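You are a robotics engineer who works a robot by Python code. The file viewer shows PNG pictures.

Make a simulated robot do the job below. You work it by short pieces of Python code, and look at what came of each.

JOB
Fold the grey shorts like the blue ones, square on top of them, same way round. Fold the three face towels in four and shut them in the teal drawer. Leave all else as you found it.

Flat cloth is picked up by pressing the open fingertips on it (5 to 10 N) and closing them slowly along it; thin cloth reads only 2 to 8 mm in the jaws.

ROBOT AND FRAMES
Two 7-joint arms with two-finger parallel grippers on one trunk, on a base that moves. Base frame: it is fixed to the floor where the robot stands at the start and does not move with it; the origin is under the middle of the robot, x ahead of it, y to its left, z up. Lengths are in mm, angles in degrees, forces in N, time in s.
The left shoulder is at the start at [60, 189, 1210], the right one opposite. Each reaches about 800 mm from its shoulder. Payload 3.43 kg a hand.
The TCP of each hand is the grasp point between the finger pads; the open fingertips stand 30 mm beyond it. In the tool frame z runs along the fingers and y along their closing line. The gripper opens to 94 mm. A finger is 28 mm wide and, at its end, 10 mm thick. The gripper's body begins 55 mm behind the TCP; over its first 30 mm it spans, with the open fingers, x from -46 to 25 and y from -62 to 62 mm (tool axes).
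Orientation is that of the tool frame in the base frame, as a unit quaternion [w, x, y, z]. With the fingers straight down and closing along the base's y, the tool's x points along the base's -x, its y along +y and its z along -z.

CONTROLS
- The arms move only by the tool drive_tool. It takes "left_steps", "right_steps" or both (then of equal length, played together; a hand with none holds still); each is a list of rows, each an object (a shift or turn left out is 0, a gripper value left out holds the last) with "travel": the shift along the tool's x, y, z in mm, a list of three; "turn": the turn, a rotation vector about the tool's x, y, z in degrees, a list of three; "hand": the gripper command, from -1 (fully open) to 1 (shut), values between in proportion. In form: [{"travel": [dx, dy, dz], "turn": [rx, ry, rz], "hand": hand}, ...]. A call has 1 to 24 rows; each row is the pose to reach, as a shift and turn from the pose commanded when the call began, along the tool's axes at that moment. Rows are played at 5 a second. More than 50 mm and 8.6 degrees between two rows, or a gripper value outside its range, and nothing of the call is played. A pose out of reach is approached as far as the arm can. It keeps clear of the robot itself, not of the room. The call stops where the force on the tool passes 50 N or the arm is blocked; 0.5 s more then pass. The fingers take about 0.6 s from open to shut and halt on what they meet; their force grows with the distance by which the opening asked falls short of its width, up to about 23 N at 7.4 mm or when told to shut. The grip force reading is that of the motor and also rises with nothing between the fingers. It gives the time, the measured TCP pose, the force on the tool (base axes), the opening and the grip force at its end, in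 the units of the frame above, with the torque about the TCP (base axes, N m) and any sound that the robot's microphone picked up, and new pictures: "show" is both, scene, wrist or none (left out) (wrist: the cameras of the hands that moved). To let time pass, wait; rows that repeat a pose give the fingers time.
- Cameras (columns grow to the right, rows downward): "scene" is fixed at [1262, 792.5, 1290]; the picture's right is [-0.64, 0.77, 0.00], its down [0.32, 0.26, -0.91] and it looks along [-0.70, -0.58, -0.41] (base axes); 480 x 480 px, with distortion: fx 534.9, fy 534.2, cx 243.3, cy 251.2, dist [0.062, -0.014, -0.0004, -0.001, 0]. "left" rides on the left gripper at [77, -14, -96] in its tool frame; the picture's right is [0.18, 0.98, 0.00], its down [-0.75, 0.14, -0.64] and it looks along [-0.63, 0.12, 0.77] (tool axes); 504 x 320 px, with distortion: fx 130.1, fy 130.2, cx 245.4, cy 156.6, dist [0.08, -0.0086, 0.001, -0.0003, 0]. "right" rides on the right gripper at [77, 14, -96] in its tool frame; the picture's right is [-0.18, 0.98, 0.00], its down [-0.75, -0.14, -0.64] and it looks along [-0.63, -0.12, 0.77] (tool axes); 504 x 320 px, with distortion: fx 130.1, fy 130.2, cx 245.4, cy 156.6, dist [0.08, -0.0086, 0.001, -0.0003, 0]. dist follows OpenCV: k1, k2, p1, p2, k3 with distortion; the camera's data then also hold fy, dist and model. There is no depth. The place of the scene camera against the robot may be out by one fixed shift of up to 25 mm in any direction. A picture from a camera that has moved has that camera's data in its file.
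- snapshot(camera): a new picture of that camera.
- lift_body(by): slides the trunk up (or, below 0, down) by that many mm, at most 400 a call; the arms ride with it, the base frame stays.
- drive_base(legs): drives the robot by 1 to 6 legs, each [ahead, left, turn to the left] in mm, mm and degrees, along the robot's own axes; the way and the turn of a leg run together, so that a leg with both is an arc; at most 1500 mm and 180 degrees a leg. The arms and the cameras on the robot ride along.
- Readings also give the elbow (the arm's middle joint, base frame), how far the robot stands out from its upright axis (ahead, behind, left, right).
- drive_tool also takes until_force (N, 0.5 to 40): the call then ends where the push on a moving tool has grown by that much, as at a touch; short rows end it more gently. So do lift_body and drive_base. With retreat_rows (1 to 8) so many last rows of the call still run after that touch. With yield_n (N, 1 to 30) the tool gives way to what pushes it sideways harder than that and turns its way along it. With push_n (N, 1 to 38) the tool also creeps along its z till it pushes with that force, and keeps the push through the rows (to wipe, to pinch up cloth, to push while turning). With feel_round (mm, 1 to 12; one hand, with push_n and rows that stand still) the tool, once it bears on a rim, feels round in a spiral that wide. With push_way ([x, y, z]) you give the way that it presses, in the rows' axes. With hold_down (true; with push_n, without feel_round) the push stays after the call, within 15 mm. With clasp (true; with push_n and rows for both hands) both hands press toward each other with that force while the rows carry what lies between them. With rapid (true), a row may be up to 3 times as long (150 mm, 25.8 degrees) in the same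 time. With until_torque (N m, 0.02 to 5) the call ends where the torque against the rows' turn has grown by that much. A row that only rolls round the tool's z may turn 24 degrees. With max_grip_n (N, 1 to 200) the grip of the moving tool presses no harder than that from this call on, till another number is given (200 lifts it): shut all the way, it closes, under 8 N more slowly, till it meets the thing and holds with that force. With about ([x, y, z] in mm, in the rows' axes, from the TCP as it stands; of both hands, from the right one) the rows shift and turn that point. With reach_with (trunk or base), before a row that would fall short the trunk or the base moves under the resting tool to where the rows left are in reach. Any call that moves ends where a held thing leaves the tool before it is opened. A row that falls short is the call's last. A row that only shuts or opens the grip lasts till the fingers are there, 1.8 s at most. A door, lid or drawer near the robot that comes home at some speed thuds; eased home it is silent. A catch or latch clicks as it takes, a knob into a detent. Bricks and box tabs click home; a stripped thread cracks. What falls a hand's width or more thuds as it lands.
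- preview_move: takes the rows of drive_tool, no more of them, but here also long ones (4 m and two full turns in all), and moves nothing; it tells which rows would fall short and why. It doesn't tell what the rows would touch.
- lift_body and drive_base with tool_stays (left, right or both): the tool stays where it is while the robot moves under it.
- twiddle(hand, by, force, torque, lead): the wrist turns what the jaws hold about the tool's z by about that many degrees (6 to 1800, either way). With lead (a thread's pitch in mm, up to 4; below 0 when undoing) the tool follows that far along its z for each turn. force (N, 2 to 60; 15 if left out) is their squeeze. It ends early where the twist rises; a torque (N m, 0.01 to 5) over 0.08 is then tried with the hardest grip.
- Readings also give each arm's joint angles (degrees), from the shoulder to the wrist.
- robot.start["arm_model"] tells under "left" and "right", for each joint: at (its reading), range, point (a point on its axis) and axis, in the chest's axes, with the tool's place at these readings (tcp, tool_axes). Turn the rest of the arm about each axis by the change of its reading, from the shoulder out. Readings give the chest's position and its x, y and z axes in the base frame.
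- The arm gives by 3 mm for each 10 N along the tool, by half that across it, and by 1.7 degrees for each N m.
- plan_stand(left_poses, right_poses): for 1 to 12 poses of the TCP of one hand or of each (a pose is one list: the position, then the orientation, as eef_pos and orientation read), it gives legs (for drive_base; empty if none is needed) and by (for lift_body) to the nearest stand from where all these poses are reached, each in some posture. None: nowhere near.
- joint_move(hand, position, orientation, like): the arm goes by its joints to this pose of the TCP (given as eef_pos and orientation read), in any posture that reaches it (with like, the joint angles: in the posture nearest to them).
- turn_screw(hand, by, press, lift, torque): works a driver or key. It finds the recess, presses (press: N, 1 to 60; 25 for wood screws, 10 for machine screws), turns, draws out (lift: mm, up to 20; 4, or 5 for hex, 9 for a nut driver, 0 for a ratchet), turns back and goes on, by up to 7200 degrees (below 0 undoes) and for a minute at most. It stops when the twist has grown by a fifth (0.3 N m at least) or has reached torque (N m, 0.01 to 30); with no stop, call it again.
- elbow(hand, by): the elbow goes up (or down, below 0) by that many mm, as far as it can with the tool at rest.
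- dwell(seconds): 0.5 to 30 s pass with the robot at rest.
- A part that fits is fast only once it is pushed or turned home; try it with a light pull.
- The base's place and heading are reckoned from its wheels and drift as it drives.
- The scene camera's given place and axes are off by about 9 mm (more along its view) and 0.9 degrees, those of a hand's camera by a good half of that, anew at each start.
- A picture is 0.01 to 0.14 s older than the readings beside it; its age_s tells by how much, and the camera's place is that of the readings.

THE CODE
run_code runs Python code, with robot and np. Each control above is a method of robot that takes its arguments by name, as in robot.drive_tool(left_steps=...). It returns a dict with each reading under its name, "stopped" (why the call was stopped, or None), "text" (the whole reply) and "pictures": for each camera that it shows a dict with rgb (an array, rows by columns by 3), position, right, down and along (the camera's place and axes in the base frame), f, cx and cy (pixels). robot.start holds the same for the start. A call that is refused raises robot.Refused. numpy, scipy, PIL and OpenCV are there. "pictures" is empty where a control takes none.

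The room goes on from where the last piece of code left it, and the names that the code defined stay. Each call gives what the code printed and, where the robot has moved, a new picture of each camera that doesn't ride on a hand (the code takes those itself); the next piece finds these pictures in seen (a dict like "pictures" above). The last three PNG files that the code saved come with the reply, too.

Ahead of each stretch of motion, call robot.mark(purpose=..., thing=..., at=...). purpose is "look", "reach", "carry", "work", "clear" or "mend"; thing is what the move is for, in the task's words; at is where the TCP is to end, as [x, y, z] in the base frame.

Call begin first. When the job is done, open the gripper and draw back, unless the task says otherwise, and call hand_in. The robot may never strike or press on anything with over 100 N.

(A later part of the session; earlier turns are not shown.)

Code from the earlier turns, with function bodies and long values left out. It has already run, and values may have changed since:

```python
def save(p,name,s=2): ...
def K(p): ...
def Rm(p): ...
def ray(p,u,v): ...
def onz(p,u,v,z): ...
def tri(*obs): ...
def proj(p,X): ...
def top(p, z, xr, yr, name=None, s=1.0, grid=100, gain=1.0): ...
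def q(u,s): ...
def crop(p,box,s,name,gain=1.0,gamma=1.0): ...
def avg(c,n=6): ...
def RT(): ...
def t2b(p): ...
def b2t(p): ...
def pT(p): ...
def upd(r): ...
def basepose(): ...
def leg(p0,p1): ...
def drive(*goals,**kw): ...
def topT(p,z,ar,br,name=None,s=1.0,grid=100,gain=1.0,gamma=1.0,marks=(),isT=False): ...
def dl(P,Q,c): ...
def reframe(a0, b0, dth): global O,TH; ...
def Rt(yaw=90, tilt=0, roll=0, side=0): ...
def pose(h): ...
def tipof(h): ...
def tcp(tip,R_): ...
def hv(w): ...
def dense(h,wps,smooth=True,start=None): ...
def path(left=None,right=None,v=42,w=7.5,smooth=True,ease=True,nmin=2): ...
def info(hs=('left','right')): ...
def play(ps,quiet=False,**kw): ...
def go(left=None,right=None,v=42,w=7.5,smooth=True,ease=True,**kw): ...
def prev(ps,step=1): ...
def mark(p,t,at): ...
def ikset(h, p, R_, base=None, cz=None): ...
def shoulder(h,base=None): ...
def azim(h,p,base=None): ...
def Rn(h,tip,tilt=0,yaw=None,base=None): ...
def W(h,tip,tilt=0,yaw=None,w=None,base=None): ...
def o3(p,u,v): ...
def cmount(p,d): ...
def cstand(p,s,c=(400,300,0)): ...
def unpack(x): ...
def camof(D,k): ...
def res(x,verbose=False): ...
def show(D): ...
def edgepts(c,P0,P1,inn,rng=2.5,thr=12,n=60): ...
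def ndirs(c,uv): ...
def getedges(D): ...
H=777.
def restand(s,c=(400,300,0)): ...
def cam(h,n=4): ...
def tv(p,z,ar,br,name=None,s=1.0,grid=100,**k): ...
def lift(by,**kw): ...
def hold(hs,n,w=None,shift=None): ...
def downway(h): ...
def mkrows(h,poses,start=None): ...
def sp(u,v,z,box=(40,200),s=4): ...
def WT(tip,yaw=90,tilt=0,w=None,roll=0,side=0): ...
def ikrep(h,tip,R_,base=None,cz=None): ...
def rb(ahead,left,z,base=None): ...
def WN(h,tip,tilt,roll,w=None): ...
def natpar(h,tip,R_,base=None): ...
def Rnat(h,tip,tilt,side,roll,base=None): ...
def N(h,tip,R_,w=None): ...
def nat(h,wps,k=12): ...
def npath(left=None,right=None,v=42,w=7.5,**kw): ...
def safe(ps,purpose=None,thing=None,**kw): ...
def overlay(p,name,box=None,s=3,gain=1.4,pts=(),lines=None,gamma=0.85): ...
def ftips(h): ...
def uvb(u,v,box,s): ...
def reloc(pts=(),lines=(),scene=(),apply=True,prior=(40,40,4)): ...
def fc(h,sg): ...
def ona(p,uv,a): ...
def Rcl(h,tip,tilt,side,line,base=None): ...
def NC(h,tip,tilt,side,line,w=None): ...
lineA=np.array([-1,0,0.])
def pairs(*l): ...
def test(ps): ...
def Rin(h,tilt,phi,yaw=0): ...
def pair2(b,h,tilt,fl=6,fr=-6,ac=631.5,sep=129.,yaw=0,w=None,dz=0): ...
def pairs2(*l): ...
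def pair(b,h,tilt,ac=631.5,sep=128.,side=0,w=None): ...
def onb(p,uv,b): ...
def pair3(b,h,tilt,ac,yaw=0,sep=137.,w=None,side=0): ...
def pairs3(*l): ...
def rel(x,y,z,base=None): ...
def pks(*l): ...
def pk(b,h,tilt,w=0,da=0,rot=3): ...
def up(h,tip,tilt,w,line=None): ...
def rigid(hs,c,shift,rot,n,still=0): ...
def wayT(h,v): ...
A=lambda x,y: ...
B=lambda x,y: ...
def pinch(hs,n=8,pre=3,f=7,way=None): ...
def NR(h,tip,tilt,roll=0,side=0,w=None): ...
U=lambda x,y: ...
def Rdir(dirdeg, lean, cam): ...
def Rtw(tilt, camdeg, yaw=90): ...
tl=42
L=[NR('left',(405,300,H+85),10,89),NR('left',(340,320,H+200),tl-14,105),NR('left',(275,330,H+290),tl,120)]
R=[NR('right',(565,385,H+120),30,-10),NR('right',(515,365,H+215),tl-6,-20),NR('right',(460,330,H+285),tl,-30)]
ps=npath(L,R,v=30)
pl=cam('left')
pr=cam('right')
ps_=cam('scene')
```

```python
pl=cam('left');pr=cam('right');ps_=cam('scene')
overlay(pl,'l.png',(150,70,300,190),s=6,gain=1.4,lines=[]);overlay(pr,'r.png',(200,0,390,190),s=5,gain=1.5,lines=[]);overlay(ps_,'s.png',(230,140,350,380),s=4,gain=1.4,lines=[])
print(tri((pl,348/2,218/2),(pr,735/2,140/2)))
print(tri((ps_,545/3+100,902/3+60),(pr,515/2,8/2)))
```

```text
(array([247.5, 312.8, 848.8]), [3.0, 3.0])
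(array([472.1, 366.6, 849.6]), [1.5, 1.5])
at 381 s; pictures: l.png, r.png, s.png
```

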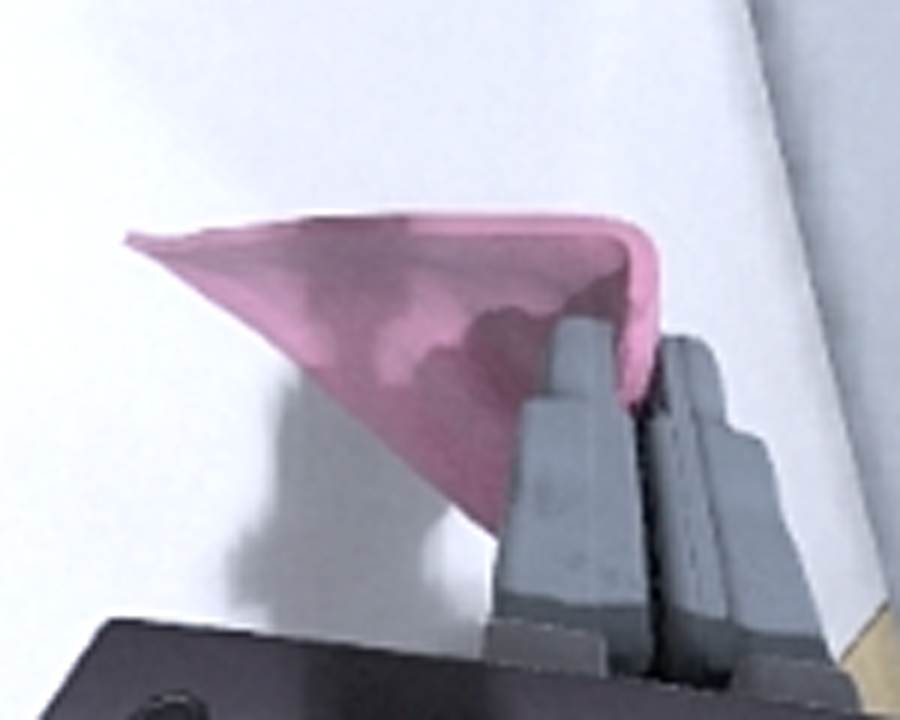

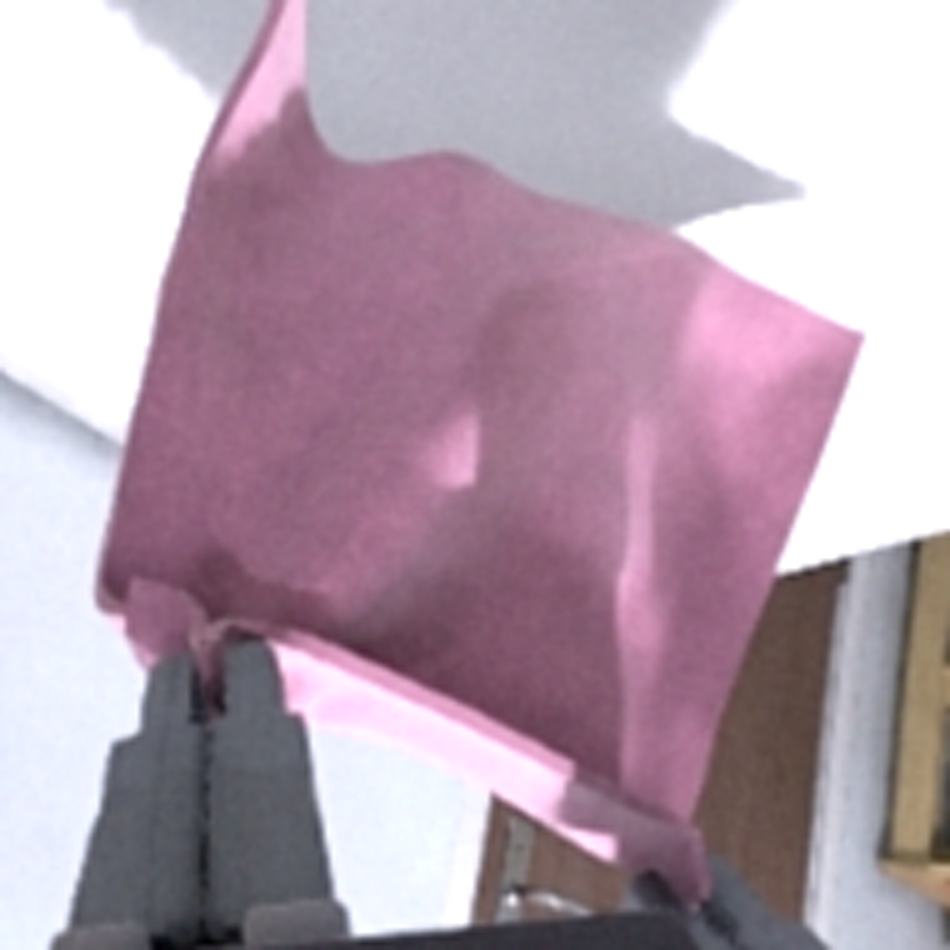

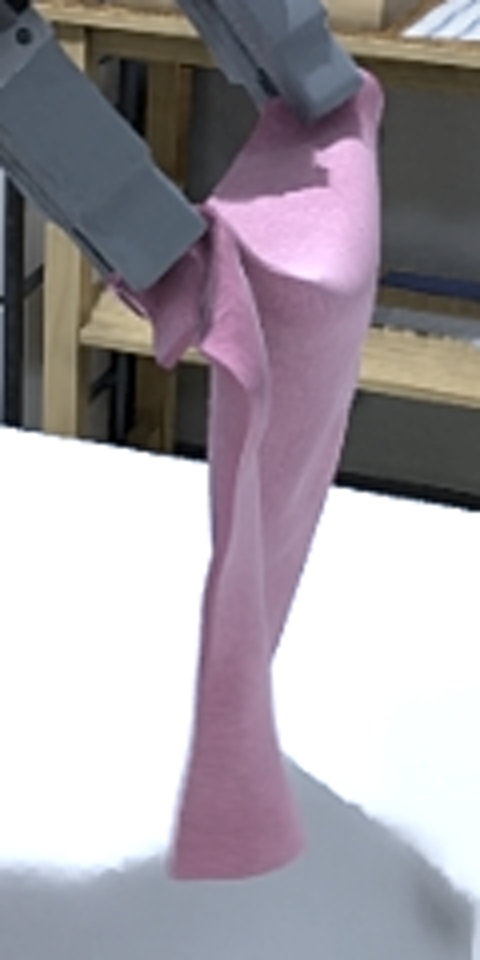

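```python
def tw(b,h,tilt,ac=367,sep=184,w=None,rl=120,rr=-30,db=0):
    return NR('left',(ac-sep/2,b,H+h+5),tilt,rl,0,w),NR('right',(ac+sep/2,b+db,H+h),tilt,rr,0,w)
def tws(*l,**k):
    x=[tw(*a,**k) for a in l]; return [a[0] for a in x],[a[1] for a in x]
ps=npath(*tws((230,250,34),(190,222,30),(205,200,29),(280,135,30),(350,118,34)),v=24)
safe(ps,'work','pink face towel')
pl=cam('left');pr=cam('right');ps_=cam('scene')
overlay(pr,'r0.png',s=2,gain=1.2,lines=[]);tv(ps_,H+4,(180,560),(120,440),'s1.png',s=2.6,grid=50,gain=1.2);overlay(ps_,'s.png',(130,200,400,440),s=3.5,gain=1.3,lines=[])
```

```text
rows 16 t 385.2 stopped None ["left joints allow a turn about the tool's z of: [50.0, -290.0]", "right joints allow a turn about the tool's z of: [200.0, -140.0]"] chest z 1299.5
left tip [275.7 350.3 899.5] z [ 0.05  0.55 -0.83] F [-0.1 -0.2  0.7] w 6.6 g 3.0 J [-5, 57, 31, 84, 0, -25, -120]
right tip [459.4 348.4 894.9] z [-0.16  0.53 -0.83] F [-1.7 -0.5  0.2] w 5.5 g 3.5 J [-16, 52, 44, 68, -1, -19, -30]
at 385 s; pictures: scene, r0.png, s1.png, s.png
```

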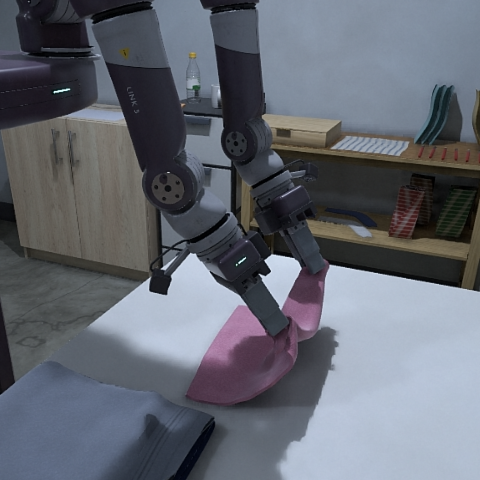

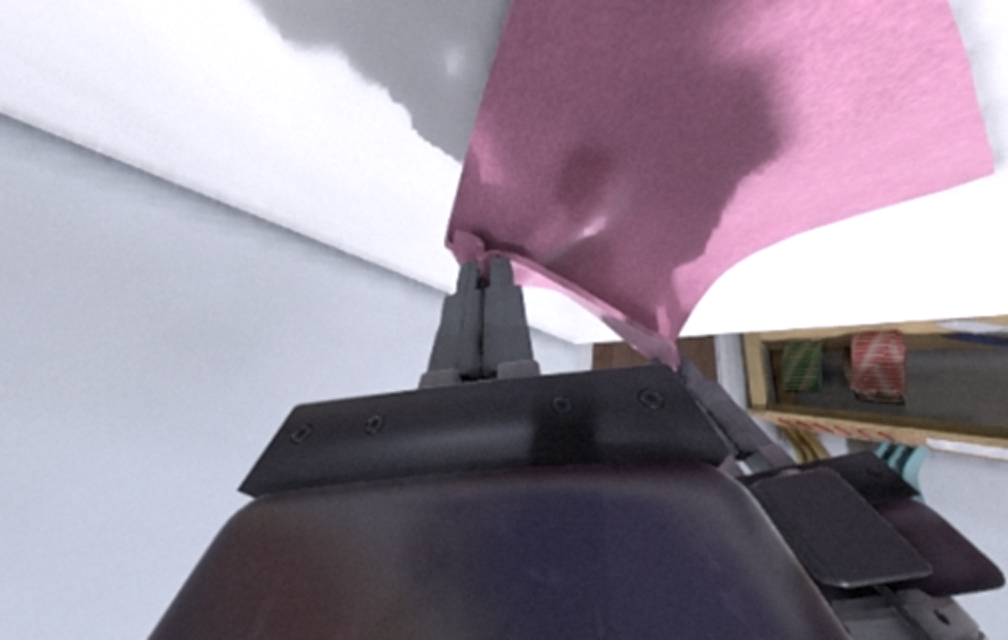

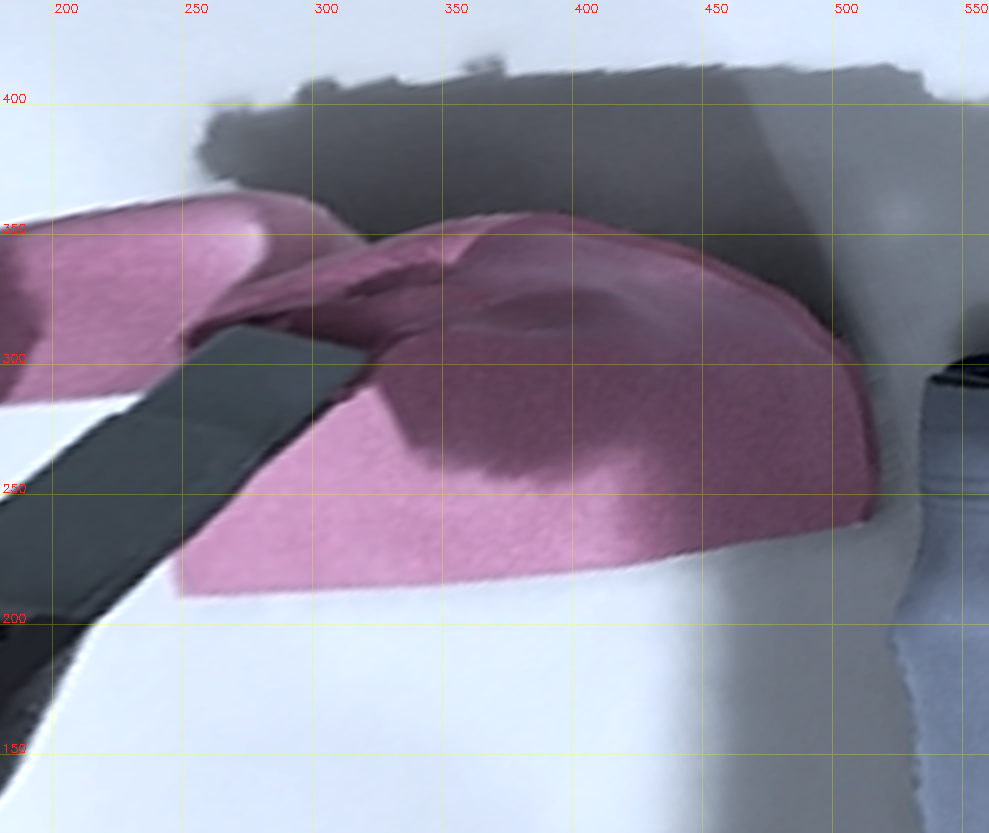

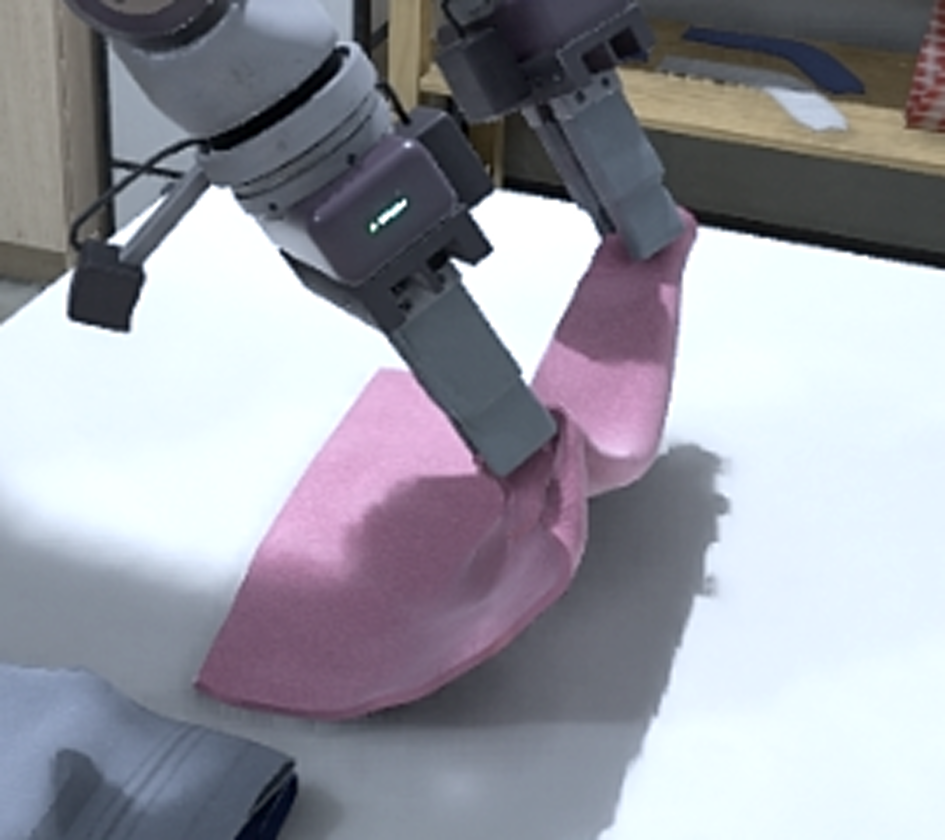

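```python
def tw2(pl_,pr_,h,tilt,w=None,rl=120,rr=-30):
    return NR('left',(pl_[0],pl_[1],H+h+5),tilt,rl,0,w),NR('right',(pr_[0],pr_[1],H+h),tilt,rr,0,w)
def tws2(*l,**k):
    x=[tw2(*a,**k) for a in l]; return [a[0] for a in x],[a[1] for a in x]
ps=npath(*tws2(((268,312),(452,322),108,36),((262,262),(446,279),72,40),((260,236),(444,255),40,42)),v=20)
safe(ps,'work','pink face towel')
pl=cam('left');pr=cam('right');ps_=cam('scene')
overlay(pr,'r0.png',s=2,gain=1.2,lines=[]);overlay(pl,'l0.png',(130,20,370,200),s=4,gain=1.2,lines=[]);overlay(ps_,'s.png',(130,230,370,440),s=4,gain=1.3,lines=[],pts=[(249,211,H+4),(514,240,H+4)])
```

```text
rows 9 t 387.4 stopped None ["left joints allow a turn about the tool's z of: [50.0, -290.0]", "right joints allow a turn about the tool's z of: [200.0, -140.0]"] chest z 1299.5
left tip [260.1 235.5 821.2] z [ 0.05  0.67 -0.74] F [0.7 0.2 0.9] w 6.6 g 3.1 J [-5, 67, 47, 84, 1, -61, -120]
right tip [443.1 255.4 817.3] z [-0.26  0.62 -0.74] F [-1.9 -0.7  0.5] w 5.5 g 3.8 J [-22, 63, 56, 66, 0, -47, -30]
at 388 s; pictures: scene, r0.png, l0.png, s.png
```

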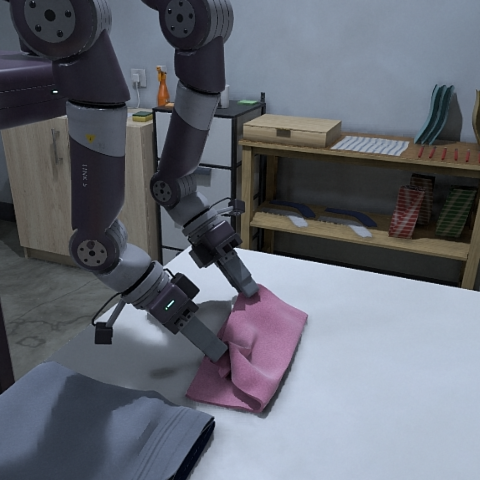

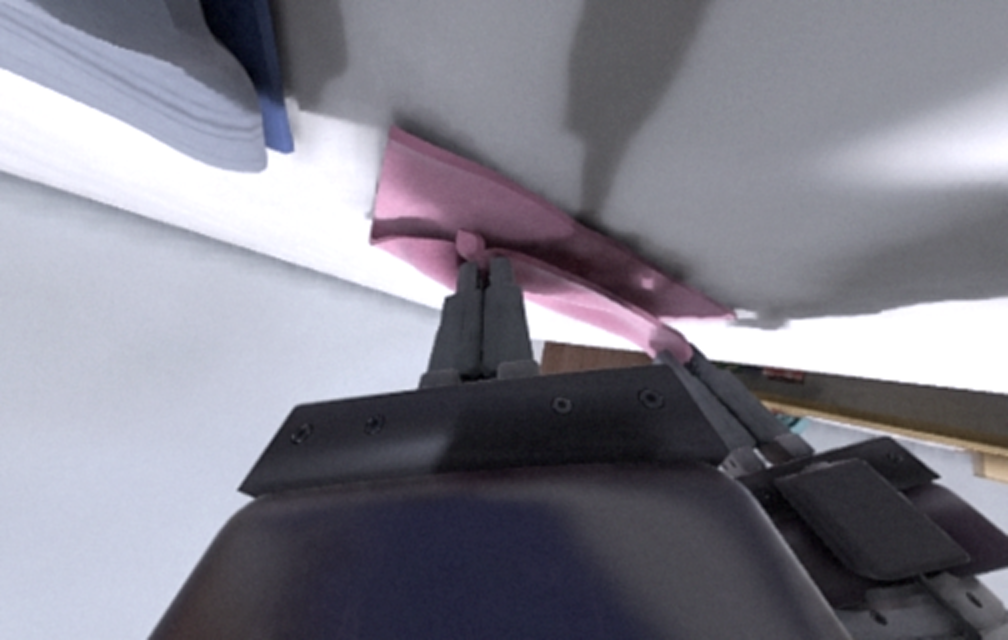

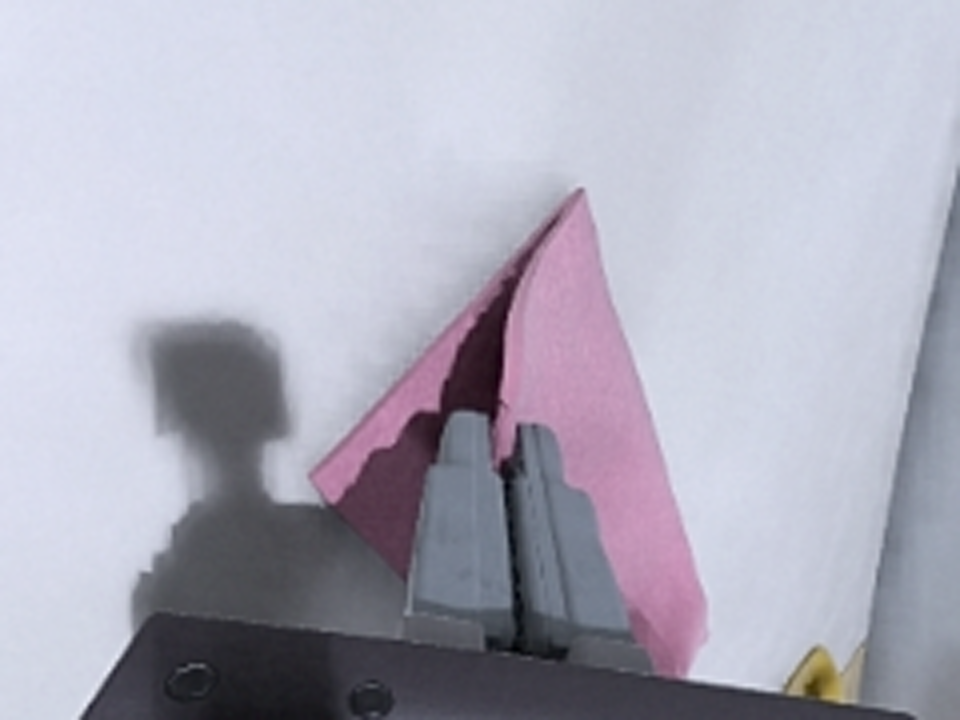

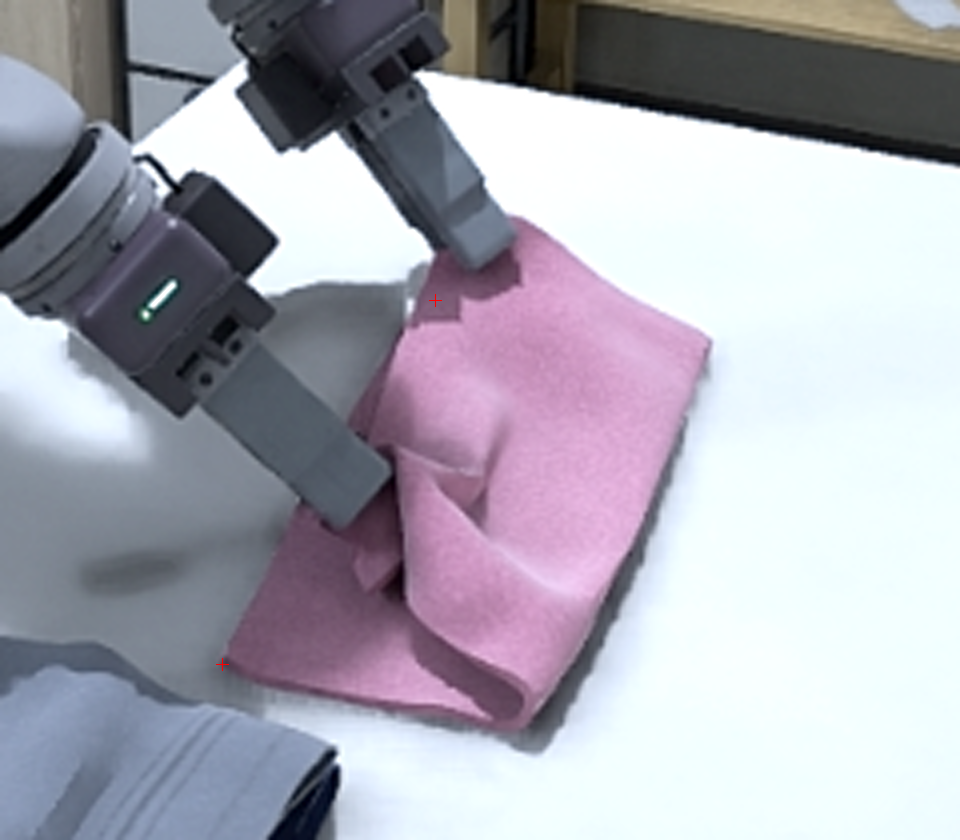

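```python
U=lambda x,y:uvb(x,y,(130,20,370,200),4)
print(onz(pl,*U(310,478),H+9),onz(pl,*U(582,188),H+12))
ps=npath(*tws2(((259,224),(444,243),22,44),((259,223),(444,242),19,44)),v=12)
safe(ps,'work','pink face towel')
ps=npath(*tws2(((258,221),(445,241),24,44,26),((254,208),(450,232),48,42,40),((250,190),(455,215),120,30,44)),v=25)
safe(ps,'clear','pink face towel')
pl=cam('left');pr=cam('right');ps_=cam('scene')
overlay(pr,'r0.png',s=2,gain=1.2,lines=[]);tv(ps_,H+8,(200,560),(160,420),'s1.png',s=2.8,grid=50,gain=1.2);overlay(ps_,'s.png',(130,230,370,440),s=4,gain=1.3,lines=[],pts=[(249,211,H+4),(514,240,H+4)])
```

```text
[246.759678   201.63598908 786.        ] [227.60020656 333.25325574 789.        ]
rows 4 t 388.8 stopped None ["left joints allow a turn about the tool's z of: [50.0, -290.0]", "right joints allow a turn about the tool's z of: [200.0, -140.0]"] chest z 1299.5
left tip [259.3 223.8 801.4] z [ 0.05  0.69 -0.72] F [0.2 0.2 0.7] w 6.6 g 3.1 J [-5, 73, 48, 80, 1, -65, -120]
right tip [443.5 241.9 796. ] z [-0.27  0.64 -0.72] F [-1.7 -0.   1.3] w 5.6 g 3.7 J [-23, 68, 57, 62, 0, -52, -30]
rows 6 t 390.4 stopped None ["left joints allow a turn about the tool's z of: [50.0, -290.0]", "right joints allow a turn about the tool's z of: [200.0, -140.0]"] chest z 1299.5
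left tip [249.5 189.5 902.1] z [ 0.03  0.5  -0.87] F [-0.  -0.1  0.7] w 43.6 g 0.0 J [-4, 45, 47, 107, 0, -48, -120]
right tip [455.7 215.4 896.9] z [-0.2   0.46 -0.87] F [-1.4 -0.   0.4] w 42.2 g 0.1 J [-22, 39, 57, 88, -1, -33, -30]
at 390 s; pictures: scene, r0.png, s1.png, s.png
```

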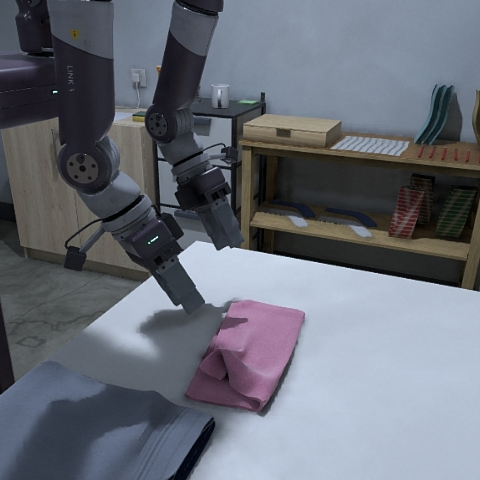

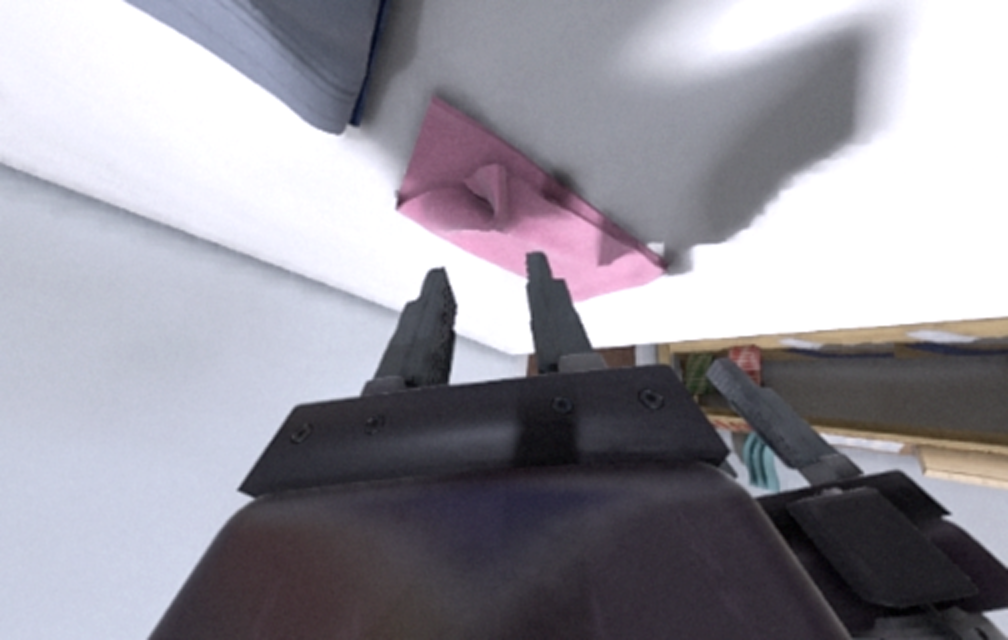

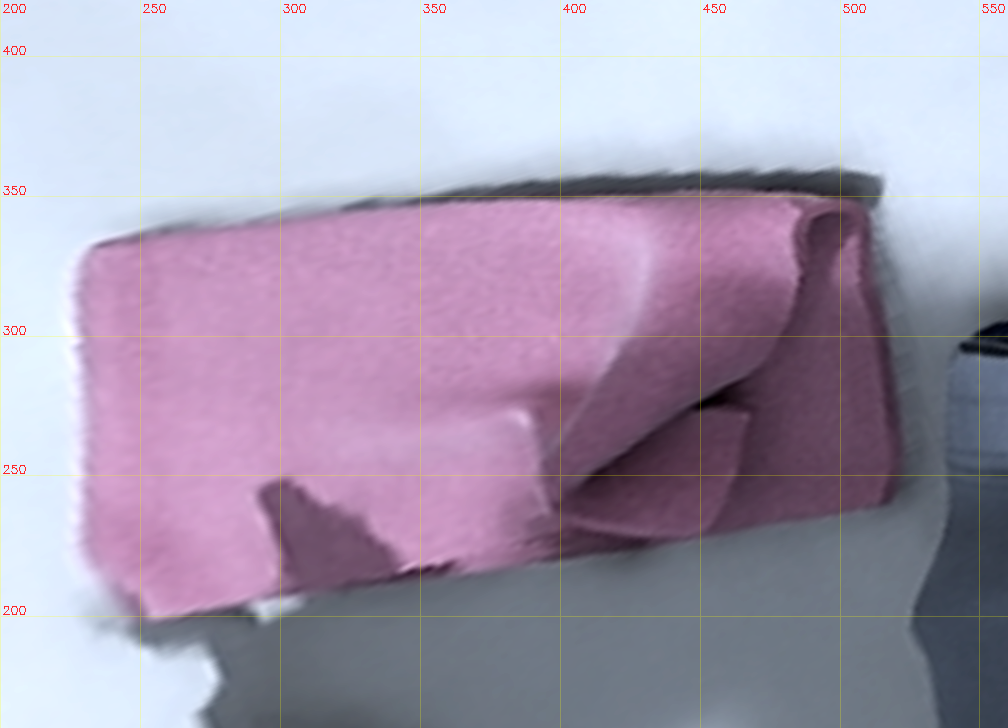

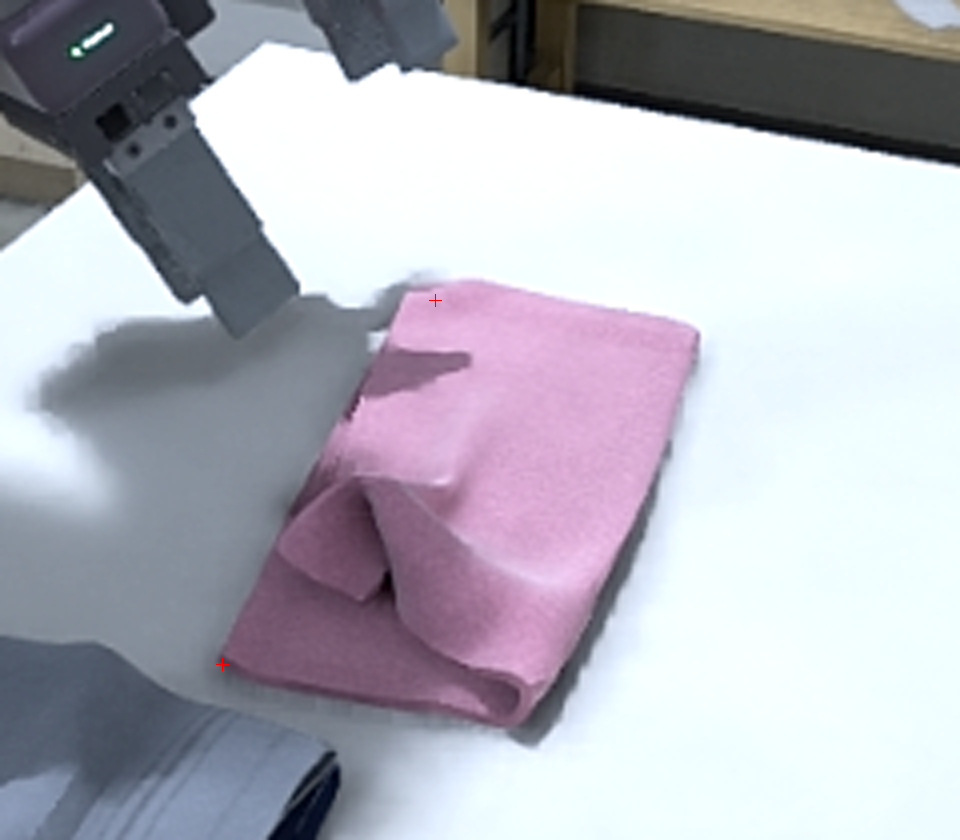

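```python
prA=pr
ps=npath([NR('left',(215,200,H+135),18,100,0,60)],[NR('right',(478,262,H+78),3,-78,0,46)],v=30,w=8.2)
safe(ps,'mend','pink face towel')
pl=cam('left');pr=cam('right');ps_=cam('scene')
overlay(pr,'r0.png',(150,20,350,180),s=5,gain=1.4,lines=[]);overlay(prA,'r1.png',(180,35,300,135),s=8,gain=1.5,lines=[]);overlay(ps_,'s.png',(175,320,285,420),s=9,gain=1.5,lines=[])
```

```text
rows 8 t 392.4 stopped None ["left joints allow a turn about the tool's z of: [70.0, -270.0]", "right joints allow a turn about the tool's z of: [250.0, -90.0]"] chest z 1299.6
left tip [214.4 200.  912.2] z [-0.01  0.31 -0.95] F [0.3 0.2 0.7] w 58.6 g 0.0 J [2, 44, 35, 108, 0, -26, -100]
right tip [478.1 261.7 855.1] z [-0.02  0.05 -1.  ] F [-0.5 -0.3  0.1] w 45.2 g 0.1 J [-17, 59, 36, 65, 0, 17, -79]
at 392 s; pictures: scene, r0.png, r1.png, s.png
```

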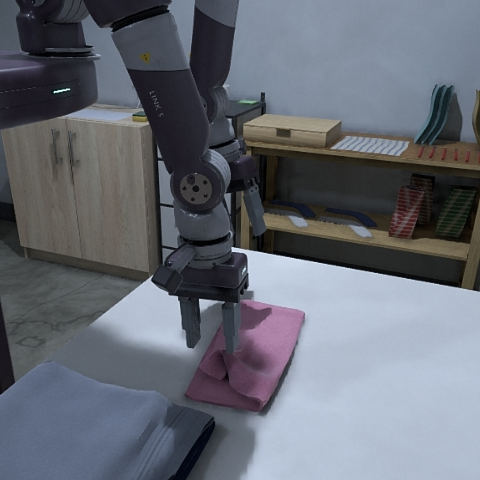

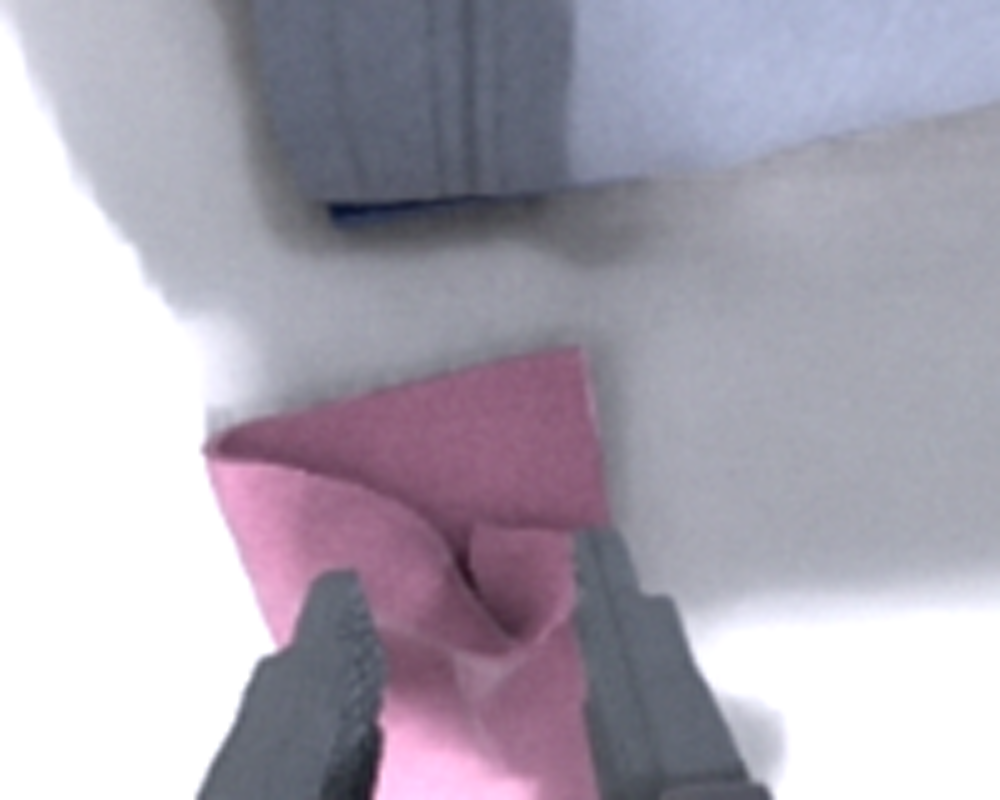

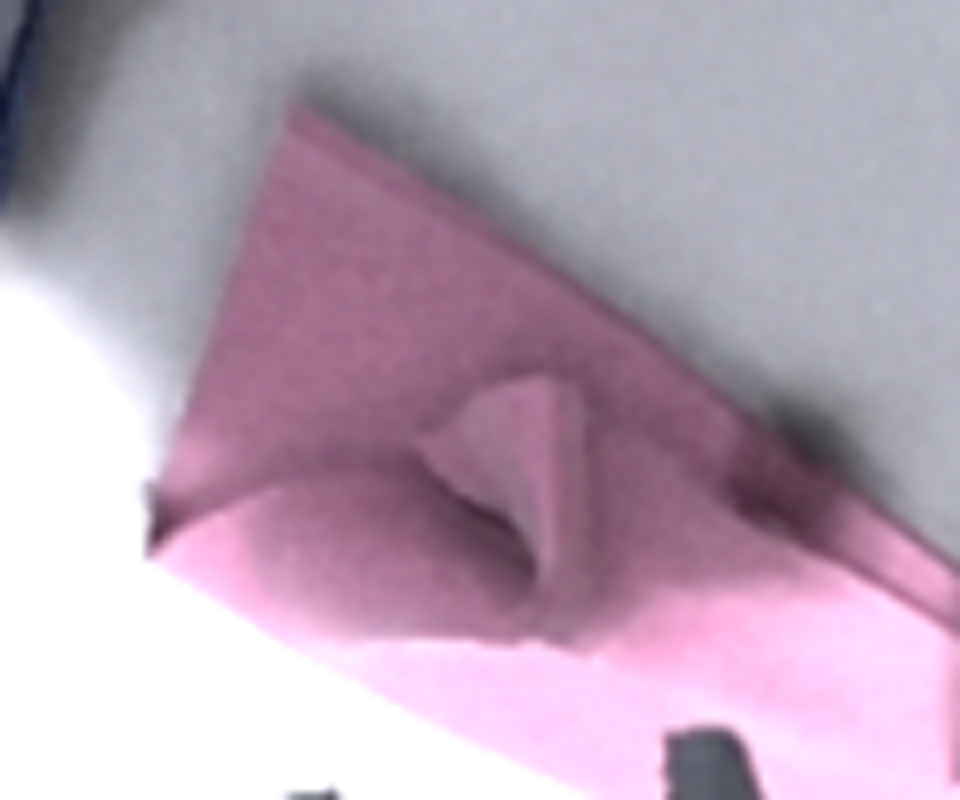

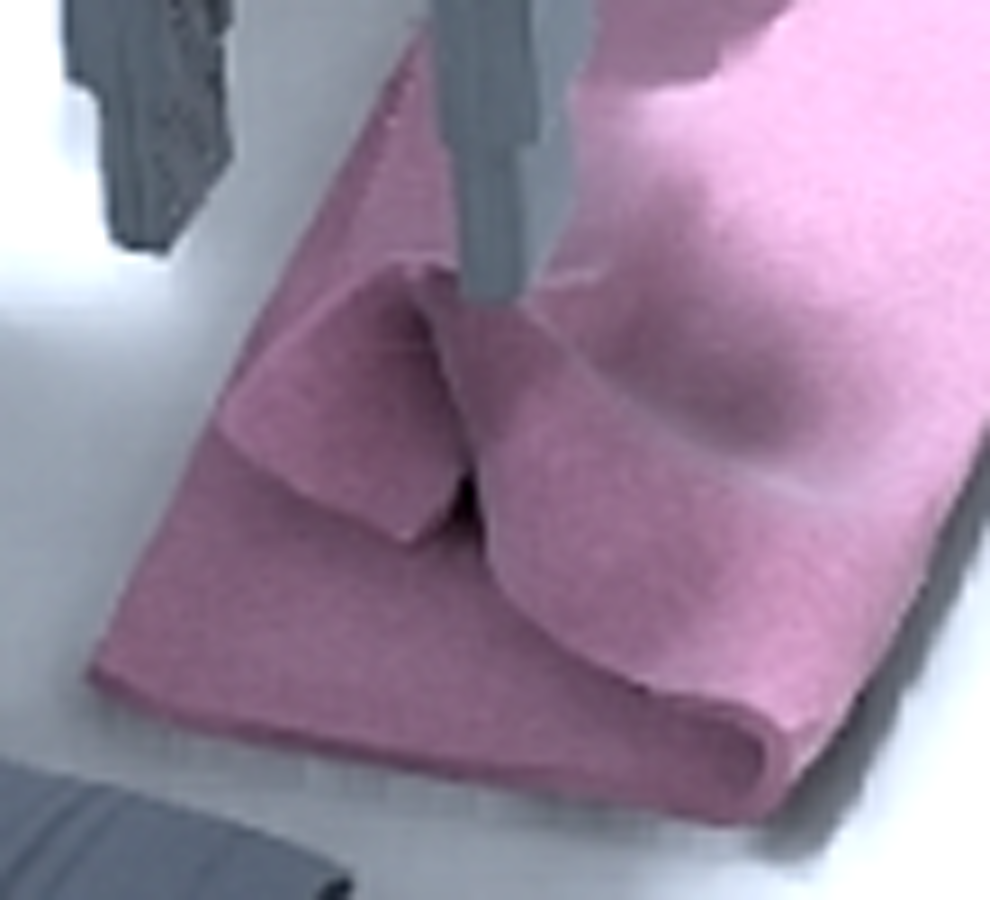

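```python
S=lambda x,y:uvb(x,y,(175,320,285,420),9); U=lambda x,y:uvb(x,y,(150,20,350,180),5); A=lambda x,y:uvb(x,y,(180,35,300,135),8)
print('vertex',tri((ps_,*S(405,265)),(pr,*U(515,648))))
print('corner',tri((ps_,*S(218,428)),(prA,*A(545,375))))
print('p2',tri((ps_,*S(408,542)),(pr,*U(473,523)),(prA,*A(418,440))))
print('lower corner',tri((ps_,*S(90,672)),(pr,*U(580,347)),(prA,*A(293,103))))
print('fold end',tri((ps_,*S(785,735)),(pr,*U(207,450))))
print('lobe',tri((ps_,*S(495,585)),(pr,*U(420,510))))
```

```text
vertex (array([427.5, 254.4, 808.5]), [0.7, 0.7])
corner (array([456.6, 234.3, 790.2]), [1.6, 1.6])
p2 (array([461.2, 269.8, 783.1]), [2.7, 2.9, 2.4])
lower corner (array([509.7, 236.5, 781.3]), [1.9, 2.7, 1.8])
fold end (array([488.3, 345.3, 786.3]), [0.2, 0.2])
lobe (array([461.7, 285.5, 776.3]), [0.1, 0.1])
at 392 s; pictures: none, as the robot has not moved
```

```python
ps=npath(right=[NC('right',(462,250,H+40),0,0,lineA,4),NC('right',(461,250,H+14),0,0,lineA,4)],v=20)
safe(ps,'mend','pink face towel')
r=play(hold(('right',),4),push_n=2.5)
pr=cam('right');overlay(pr,'r0.png',(150,20,350,180),s=5,gain=1.4,lines=[])
mark('mend','pink face towel',(513,250,H+40))
r=play(rigid(('right',),(461,250),(50,0),0,7),push_n=2.5)
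pr=cam('right');ps_=cam('scene');overlay(pr,'r1.png',(150,20,350,180),s=5,gain=1.4,lines=[]);overlay(ps_,'s.png',(160,290,320,430),s=6,gain=1.5,lines=[])
```

```text
rows 5 t 393.7 stopped None ["right joints allow a turn about the tool's z of: [240.0, -100.0]"] chest z 1299.7
right tip [460.1 250.9 791. ] z [ 0.    0.01 -1.  ] F [-0.3  0.4  1.5] w 3.9 g 0.1 J [-20, 73, 32, 54, -1, 20, -69]
rows 4 t 394.6 stopped None ["right joints allow a turn about the tool's z of: [240.0, -100.0]"] chest z 1299.6
right tip [460.1 250.8 790.7] z [ 0.    0.01 -1.  ] F [-0.1  0.3  1.7] w 3.9 g 0.1 J [-20, 73, 32, 54, -1, 20, -69]
rows 7 t 396.3 stopped None ["right joints allow a turn about the tool's z of: [240.0, -90.0]"] chest z 1299.6
right tip [510.6 250.1 786.8] z [ 0.    0.01 -1.  ] F [-0.3  0.2  0.1] w 3.9 g 0.0 J [-14, 72, 34, 57, -1, 16, -76]
at 396 s; pictures: scene, r0.png, r1.png, s.png
```

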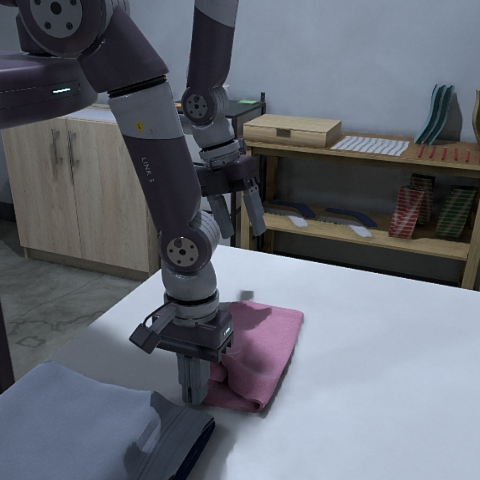

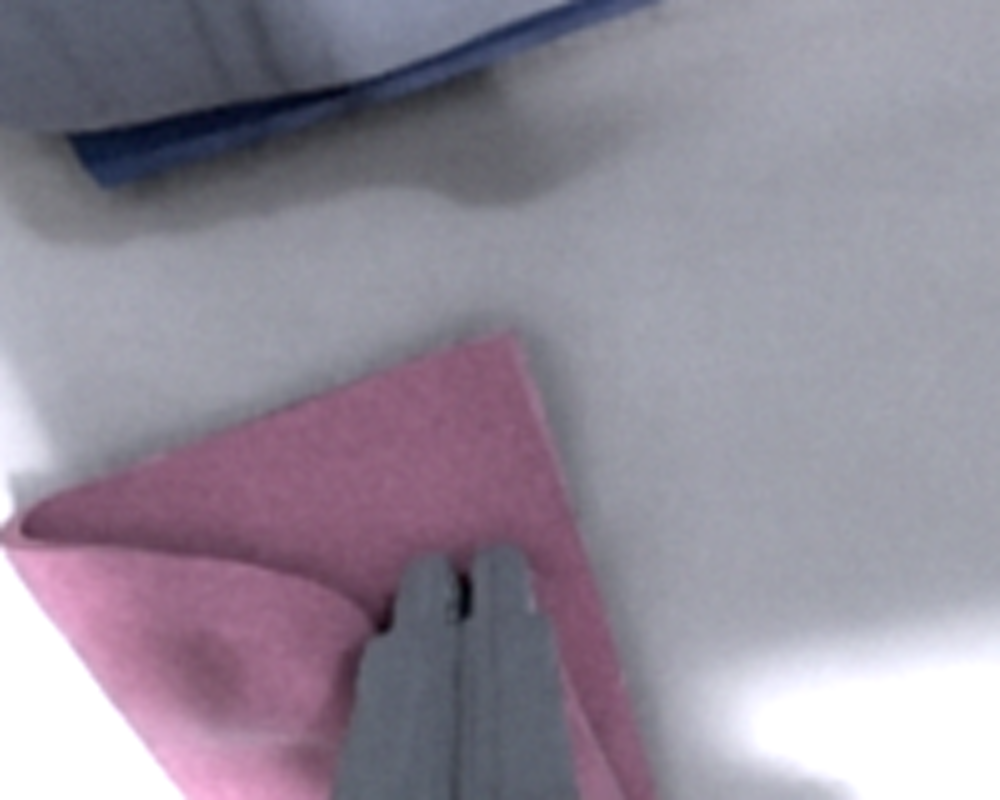

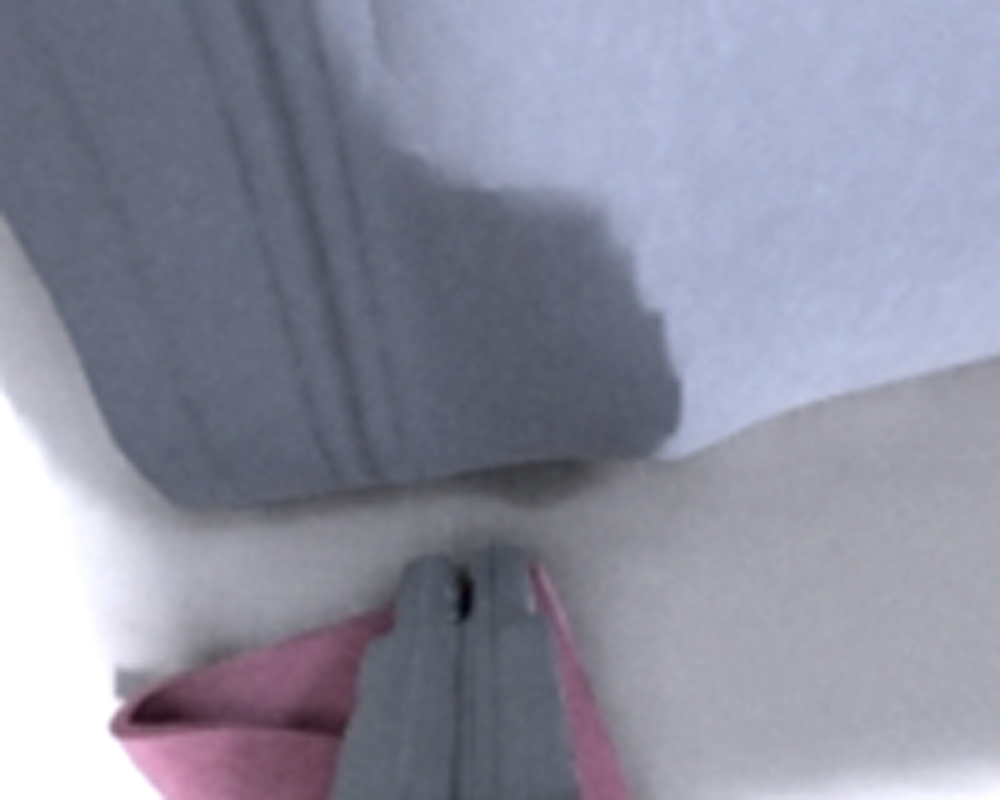

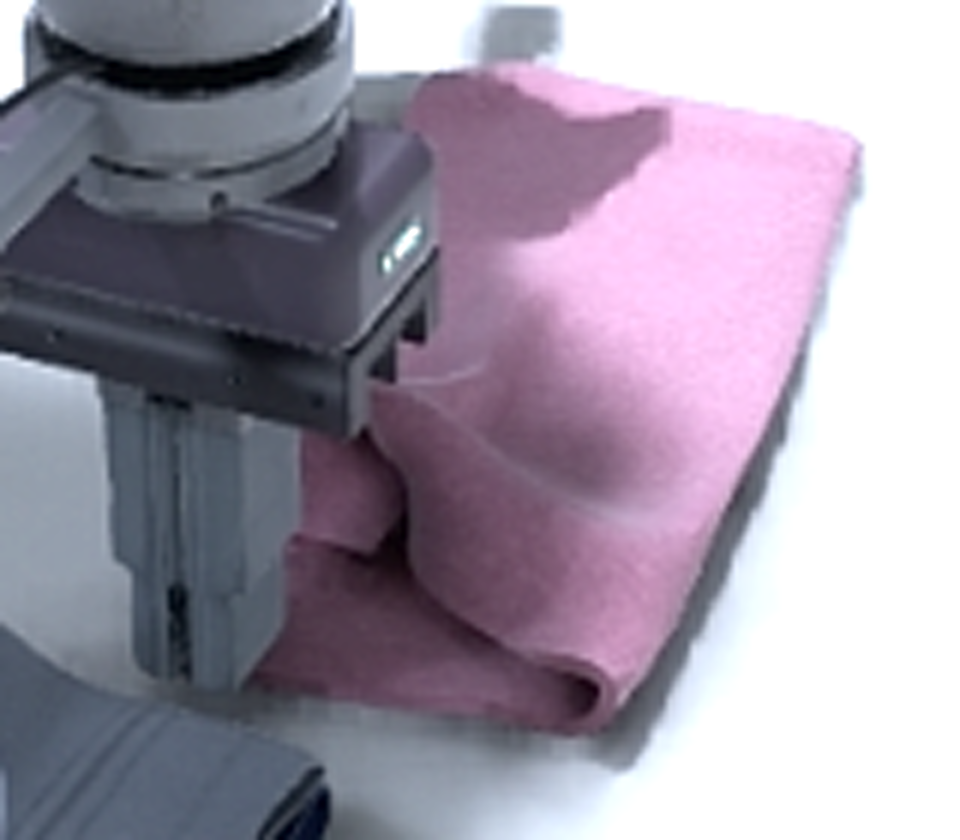

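```python
ps=npath(right=[NC('right',(500,248,H+30),0,0,lineA,10),NC('right',(468,246,H+48),0,0,lineA,42)],v=20)
safe(ps,'mend','pink face towel')
pr=cam('right');ps_=cam('scene');overlay(pr,'r1.png',(170,50,330,180),s=6,gain=1.6,lines=[],pts=[p-[0,0,p[2]-H-6] for p in ftips('right')]);overlay(ps_,'s.png',(175,320,285,420),s=9,gain=1.5,lines=[])
```

```text
rows 4 t 397.7 stopped None ["right joints allow a turn about the tool's z of: [240.0, -100.0]"] chest z 1299.6
right tip [467.9 246.3 825.3] z [ 0. -0. -1.] F [-0.2  0.3  0. ] w 41.9 g 0.1 J [-20, 65, 35, 61, 0, 19, -70]
at 398 s; pictures: scene, r1.png, s.png
```

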